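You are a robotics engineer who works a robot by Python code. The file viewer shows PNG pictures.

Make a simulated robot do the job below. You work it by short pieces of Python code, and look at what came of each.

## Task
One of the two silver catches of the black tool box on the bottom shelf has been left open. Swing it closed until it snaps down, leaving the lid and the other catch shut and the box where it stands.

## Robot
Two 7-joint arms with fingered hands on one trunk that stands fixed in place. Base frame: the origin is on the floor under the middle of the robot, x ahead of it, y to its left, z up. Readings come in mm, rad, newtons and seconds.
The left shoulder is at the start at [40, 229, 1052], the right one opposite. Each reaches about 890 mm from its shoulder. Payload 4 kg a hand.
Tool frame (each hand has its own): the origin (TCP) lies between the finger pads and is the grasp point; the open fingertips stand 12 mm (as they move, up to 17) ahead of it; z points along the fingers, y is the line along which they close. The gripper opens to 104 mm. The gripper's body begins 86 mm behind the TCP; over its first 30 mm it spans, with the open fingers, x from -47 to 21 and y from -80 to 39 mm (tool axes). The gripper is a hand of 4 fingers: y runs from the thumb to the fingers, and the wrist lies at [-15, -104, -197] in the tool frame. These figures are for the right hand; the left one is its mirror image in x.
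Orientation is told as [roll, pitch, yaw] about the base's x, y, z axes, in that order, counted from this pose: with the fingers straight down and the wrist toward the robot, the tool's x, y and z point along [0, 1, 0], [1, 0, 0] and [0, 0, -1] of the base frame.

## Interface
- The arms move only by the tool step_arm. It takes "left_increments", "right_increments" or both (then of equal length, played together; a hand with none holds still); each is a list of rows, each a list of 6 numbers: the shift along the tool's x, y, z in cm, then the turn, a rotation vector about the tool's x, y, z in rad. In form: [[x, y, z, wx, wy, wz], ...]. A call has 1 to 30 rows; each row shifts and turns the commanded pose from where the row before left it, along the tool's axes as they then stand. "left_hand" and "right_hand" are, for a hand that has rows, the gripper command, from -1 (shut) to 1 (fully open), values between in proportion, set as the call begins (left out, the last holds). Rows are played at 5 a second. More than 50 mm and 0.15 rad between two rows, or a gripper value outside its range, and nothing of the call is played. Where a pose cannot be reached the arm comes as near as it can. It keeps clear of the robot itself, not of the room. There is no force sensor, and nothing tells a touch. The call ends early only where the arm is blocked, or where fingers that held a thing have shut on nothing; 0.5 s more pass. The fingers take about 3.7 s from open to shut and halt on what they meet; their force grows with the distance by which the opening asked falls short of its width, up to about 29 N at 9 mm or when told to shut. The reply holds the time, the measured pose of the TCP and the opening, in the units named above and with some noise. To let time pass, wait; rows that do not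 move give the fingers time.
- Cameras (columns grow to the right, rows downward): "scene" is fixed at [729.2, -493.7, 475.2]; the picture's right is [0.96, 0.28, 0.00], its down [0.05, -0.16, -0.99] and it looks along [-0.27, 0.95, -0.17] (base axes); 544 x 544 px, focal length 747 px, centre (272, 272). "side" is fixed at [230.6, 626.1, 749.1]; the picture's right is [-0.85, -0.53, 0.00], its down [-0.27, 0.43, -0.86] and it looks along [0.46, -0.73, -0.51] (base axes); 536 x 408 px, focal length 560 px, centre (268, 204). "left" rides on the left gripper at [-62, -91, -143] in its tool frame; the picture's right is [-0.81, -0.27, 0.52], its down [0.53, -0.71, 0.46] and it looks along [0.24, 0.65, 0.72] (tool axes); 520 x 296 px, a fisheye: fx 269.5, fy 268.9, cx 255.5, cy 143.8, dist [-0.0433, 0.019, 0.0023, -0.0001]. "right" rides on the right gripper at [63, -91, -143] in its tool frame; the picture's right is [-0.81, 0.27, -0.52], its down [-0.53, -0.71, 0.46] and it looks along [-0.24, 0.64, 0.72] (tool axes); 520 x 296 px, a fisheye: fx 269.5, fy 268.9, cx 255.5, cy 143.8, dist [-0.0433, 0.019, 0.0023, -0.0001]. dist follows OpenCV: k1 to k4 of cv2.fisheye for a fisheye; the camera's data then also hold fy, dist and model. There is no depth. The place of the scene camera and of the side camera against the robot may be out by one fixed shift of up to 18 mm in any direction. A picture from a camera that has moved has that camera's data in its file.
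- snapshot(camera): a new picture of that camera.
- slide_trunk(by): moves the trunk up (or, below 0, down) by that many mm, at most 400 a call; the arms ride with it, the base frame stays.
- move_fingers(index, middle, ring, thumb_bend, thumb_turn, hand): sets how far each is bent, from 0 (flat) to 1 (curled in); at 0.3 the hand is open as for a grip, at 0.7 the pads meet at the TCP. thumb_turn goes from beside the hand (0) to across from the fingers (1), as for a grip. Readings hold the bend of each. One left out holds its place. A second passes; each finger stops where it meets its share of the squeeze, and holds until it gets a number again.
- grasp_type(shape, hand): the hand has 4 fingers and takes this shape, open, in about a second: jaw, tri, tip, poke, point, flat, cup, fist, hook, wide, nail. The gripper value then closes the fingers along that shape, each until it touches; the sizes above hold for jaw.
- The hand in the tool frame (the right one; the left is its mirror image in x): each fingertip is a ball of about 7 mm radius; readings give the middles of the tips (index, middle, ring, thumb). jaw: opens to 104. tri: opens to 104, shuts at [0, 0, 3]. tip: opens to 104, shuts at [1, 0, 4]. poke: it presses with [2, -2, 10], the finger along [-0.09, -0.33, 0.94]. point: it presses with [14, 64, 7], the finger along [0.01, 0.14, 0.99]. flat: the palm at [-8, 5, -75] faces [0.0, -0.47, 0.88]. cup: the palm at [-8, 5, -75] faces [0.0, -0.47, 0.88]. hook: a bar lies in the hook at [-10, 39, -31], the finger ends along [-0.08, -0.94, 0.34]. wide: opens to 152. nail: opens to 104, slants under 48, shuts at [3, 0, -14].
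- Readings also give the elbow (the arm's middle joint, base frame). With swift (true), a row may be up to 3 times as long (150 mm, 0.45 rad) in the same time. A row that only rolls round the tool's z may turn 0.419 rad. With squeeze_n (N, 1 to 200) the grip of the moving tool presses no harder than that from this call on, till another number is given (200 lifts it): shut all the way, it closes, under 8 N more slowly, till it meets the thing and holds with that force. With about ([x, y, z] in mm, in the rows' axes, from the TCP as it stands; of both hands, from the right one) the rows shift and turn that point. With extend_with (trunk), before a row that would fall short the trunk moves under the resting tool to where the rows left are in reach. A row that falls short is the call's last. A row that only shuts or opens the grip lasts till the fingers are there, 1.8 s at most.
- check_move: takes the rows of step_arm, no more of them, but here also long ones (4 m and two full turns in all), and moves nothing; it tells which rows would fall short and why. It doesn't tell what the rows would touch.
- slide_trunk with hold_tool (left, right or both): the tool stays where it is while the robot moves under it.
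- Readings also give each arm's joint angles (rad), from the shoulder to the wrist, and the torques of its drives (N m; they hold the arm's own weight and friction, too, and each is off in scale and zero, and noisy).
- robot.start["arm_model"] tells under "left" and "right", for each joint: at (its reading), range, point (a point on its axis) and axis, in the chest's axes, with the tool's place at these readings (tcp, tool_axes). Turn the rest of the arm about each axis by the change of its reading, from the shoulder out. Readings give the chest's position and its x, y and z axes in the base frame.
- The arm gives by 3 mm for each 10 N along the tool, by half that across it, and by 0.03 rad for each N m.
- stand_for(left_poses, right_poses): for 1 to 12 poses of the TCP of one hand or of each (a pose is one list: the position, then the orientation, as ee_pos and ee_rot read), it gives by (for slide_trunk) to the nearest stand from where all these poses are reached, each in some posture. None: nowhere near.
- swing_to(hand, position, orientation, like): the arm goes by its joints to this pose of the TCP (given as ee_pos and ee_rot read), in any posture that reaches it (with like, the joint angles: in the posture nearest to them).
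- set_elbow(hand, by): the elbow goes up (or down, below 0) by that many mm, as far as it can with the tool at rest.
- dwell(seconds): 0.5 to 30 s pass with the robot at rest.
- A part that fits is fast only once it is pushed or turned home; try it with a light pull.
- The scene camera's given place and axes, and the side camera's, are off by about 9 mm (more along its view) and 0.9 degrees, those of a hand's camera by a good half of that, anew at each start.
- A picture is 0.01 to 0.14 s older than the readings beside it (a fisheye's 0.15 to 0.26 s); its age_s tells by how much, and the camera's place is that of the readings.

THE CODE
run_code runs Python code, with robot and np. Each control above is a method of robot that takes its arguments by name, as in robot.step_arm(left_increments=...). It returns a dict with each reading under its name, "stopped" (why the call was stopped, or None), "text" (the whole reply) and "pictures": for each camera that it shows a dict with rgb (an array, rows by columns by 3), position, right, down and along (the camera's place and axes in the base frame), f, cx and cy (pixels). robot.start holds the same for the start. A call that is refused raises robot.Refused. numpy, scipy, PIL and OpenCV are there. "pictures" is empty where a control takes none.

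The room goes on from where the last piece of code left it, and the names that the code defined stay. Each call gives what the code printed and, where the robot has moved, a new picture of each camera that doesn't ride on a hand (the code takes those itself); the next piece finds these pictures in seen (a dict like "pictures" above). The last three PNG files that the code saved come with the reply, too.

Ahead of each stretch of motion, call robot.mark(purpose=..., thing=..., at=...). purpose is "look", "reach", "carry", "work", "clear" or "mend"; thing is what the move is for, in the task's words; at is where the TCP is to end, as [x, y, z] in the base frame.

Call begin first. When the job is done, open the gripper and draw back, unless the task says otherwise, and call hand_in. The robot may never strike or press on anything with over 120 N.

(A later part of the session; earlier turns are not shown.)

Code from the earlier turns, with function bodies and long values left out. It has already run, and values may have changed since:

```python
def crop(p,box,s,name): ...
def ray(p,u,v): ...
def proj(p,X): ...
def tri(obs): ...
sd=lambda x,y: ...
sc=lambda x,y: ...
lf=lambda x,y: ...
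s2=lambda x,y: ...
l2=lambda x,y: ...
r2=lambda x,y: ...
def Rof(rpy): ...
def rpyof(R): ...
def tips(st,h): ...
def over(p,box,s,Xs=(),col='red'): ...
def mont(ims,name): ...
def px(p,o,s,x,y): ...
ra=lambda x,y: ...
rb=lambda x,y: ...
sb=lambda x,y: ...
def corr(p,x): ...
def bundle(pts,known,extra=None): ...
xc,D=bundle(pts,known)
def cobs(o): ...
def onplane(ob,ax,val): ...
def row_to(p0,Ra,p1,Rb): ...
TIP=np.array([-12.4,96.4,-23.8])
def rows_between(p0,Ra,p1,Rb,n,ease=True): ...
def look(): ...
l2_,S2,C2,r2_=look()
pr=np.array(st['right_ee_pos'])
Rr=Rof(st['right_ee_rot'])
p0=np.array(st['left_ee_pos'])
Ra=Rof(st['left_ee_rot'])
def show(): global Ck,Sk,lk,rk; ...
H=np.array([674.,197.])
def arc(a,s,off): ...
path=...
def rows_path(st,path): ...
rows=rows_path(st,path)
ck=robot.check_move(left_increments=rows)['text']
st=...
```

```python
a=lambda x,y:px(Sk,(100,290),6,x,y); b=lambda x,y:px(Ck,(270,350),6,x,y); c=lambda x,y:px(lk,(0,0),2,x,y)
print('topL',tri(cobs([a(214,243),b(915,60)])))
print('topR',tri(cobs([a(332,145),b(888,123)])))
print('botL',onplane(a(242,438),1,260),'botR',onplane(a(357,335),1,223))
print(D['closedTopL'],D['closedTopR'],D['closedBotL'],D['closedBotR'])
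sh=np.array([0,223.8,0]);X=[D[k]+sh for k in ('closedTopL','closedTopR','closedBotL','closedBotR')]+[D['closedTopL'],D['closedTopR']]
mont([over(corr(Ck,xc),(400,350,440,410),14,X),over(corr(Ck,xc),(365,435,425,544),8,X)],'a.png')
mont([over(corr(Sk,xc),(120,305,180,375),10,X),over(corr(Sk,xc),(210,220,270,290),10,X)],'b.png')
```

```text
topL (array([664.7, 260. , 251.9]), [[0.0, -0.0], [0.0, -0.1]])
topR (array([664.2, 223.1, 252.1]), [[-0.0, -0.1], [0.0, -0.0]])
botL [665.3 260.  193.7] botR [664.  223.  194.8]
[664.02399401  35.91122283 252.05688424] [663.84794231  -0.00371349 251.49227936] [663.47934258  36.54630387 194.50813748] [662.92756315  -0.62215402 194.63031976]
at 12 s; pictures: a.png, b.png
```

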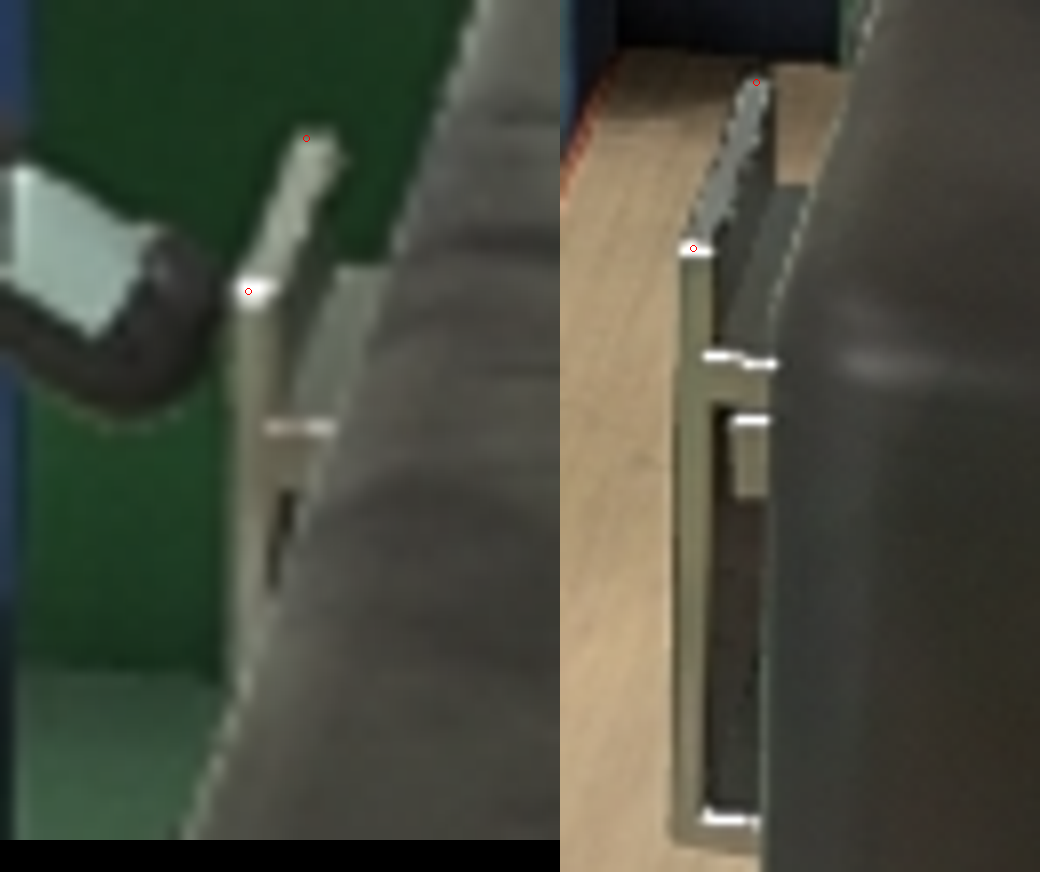

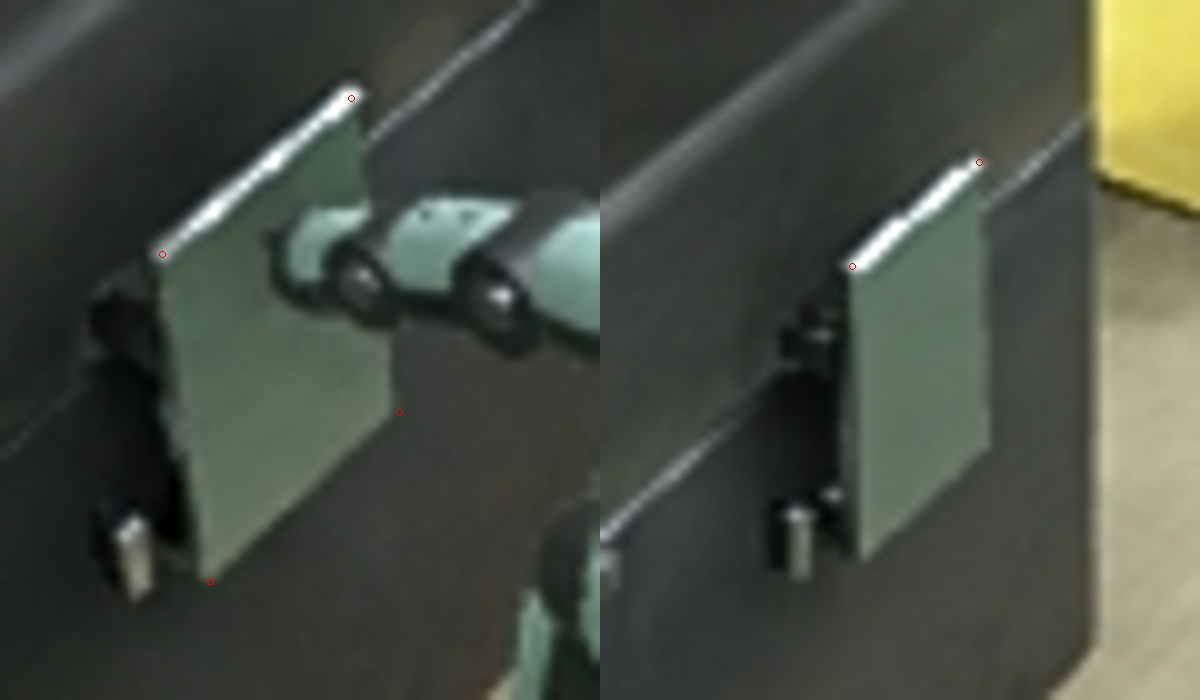

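```python
p0=np.array(st['left_ee_pos']);Ra=Rof(st['left_ee_rot']);p1=p0+[-115,10,95]
rows=rows_between(p0,Ra,p1,Ra,5)
ck=robot.check_move(left_increments=rows)['text'];print(ck)
if ck.startswith('every row'):
    robot.mark(purpose='clear',thing='silver catch of the tool box',at=[float(v) for v in p1])
    st=robot.step_arm(left_increments=rows,left_hand=1)
    print(st['text'])
    lk,Sk,Ck,rk=look()
    mont([over(corr(Ck,xc),(400,350,440,410),14,X),over(corr(Ck,xc),(365,435,425,544),8,X)],'a.png')
    over(corr(Sk,xc),(100,200,290,408),5,X+[D['boxBR']]).save('b.png')
    over(corr(lk,xc),(0,0,520,296),2,[]).save('c.png')
```

```text
every row is in reach
left fingertips at the last pose, as now bent (base frame): [[538.0, 253.0, 337.0], [430.0, 274.0, 310.0], [426.0, 288.0, 312.0], [402.0, 264.0, 255.0]]
time: 13.0
left_ee_pos: [456.5, 263.0, 277.8]
left_ee_rot: [-0.002, -0.369, 0.005]
left_finger_gap: 98.9
left_shape: jaw
left_bend: [0.3, 0.3, 0.3, 0.33, 0.97]
left_fingertips: [[-5.6, 57.9, 2.9], [10.8, 58.5, 4.4], [27.6, 59.1, -0.7], [-0.2, -59.8, 2.4]]
left_joint angles: [-0.297, 0.3, -0.112, 1.845, -0.08, -0.511, 0.391]
left_joint torques: [4.39, 4.42, 2.14, 6.97, -0.06, 0.96, 0.01]
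left_elbow: [-26.0, 324.0, 474.4]
right_ee_pos: [453.3, -3.9, 547.9]
right_ee_rot: [0.002, 0.002, -0.001]
right_finger_gap: 103.7
right_shape: jaw
right_bend: [0.3, 0.3, 0.3, 0.3, 0.97]
right_fingertips: [[5.6, 57.8, 2.9], [-10.6, 59.4, 3.7], [-28.8, 59.2, -0.3], [0.1, -58.7, 2.5]]
right_joint angles: [0.768, 0.202, -0.962, 2.15, 0.232, -2.035, 1.068]
right_joint torques: [13.52, -2.81, 6.05, 3.19, -0.48, 0.48, -0.08]
right_elbow: [292.3, -276.2, 566.9]
left joints allow a turn about the tool's z of: [0.873, -0.349]
trunk travel left (down, up): [-6.0, 501.0]
chest position: [10.8, 0.7, 801.0]
chest axes: [[0.9999, 0.0, -0.0133], [0.0, 1.0, 0.0], [0.0133, 0.0, 0.9999]]
at 13 s; pictures: scene, side, a.png, b.png, c.png
```

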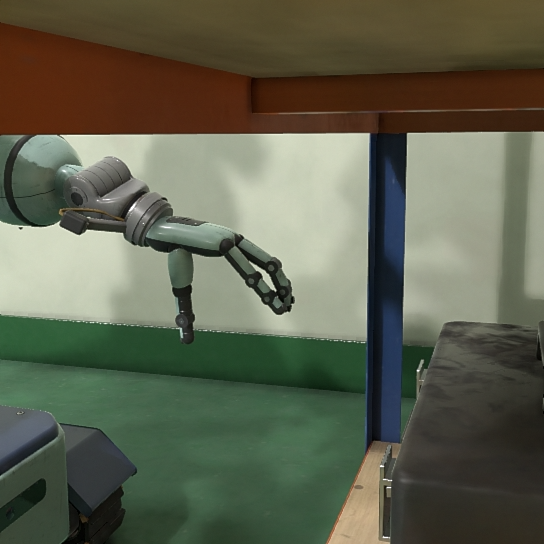

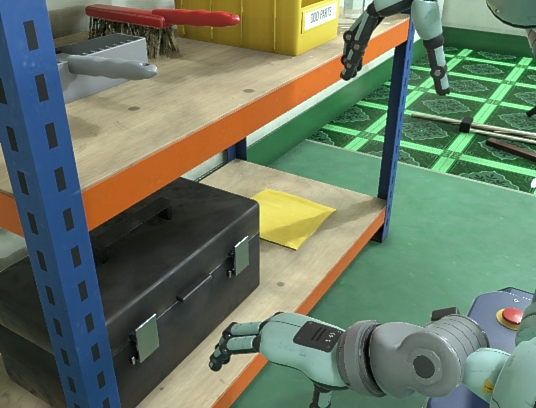

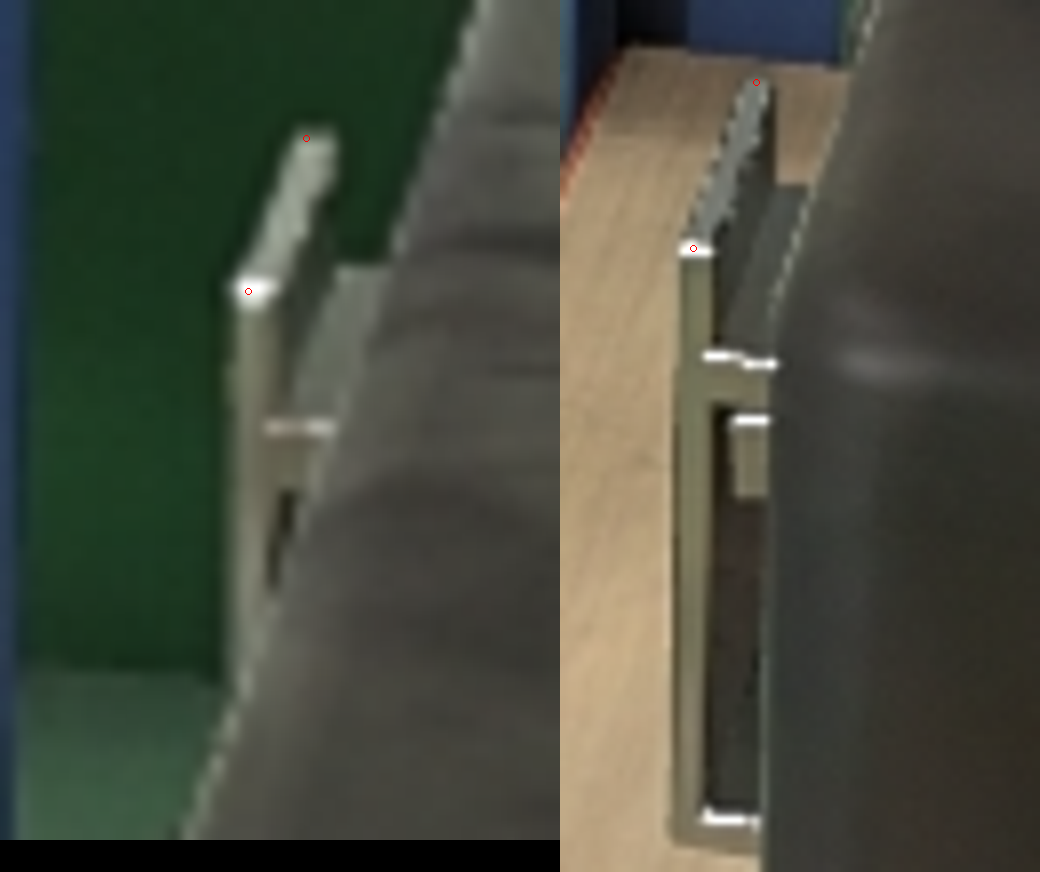

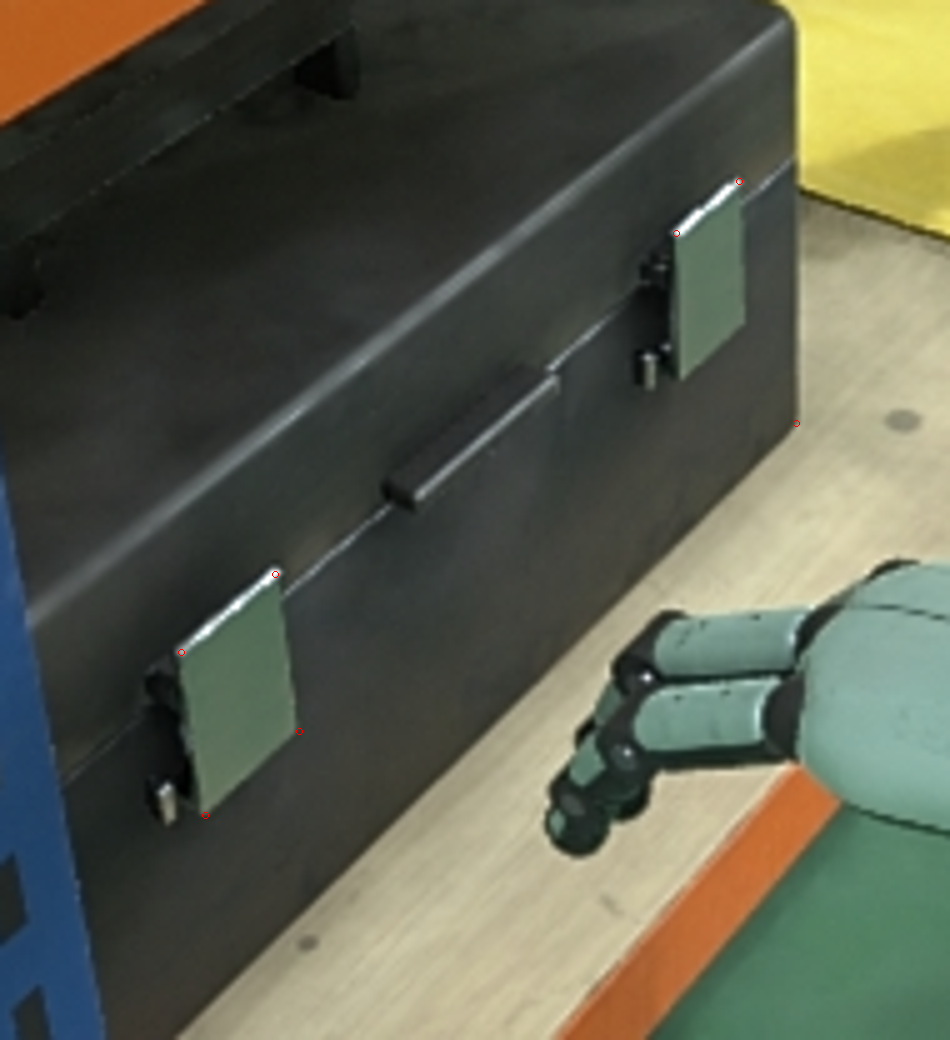

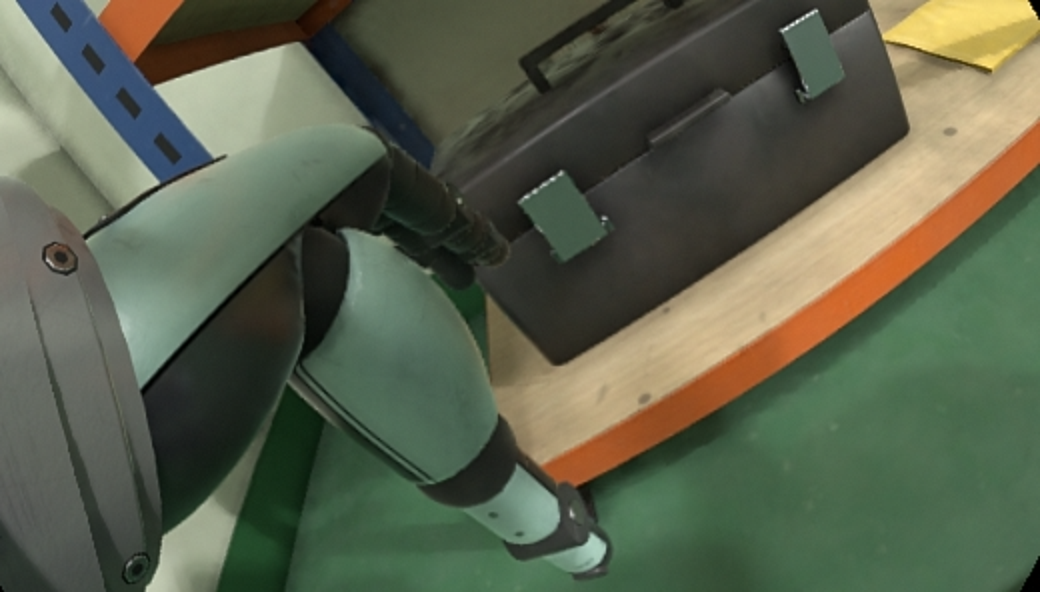

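Request:
hand_in()

```text
Handed in.
```

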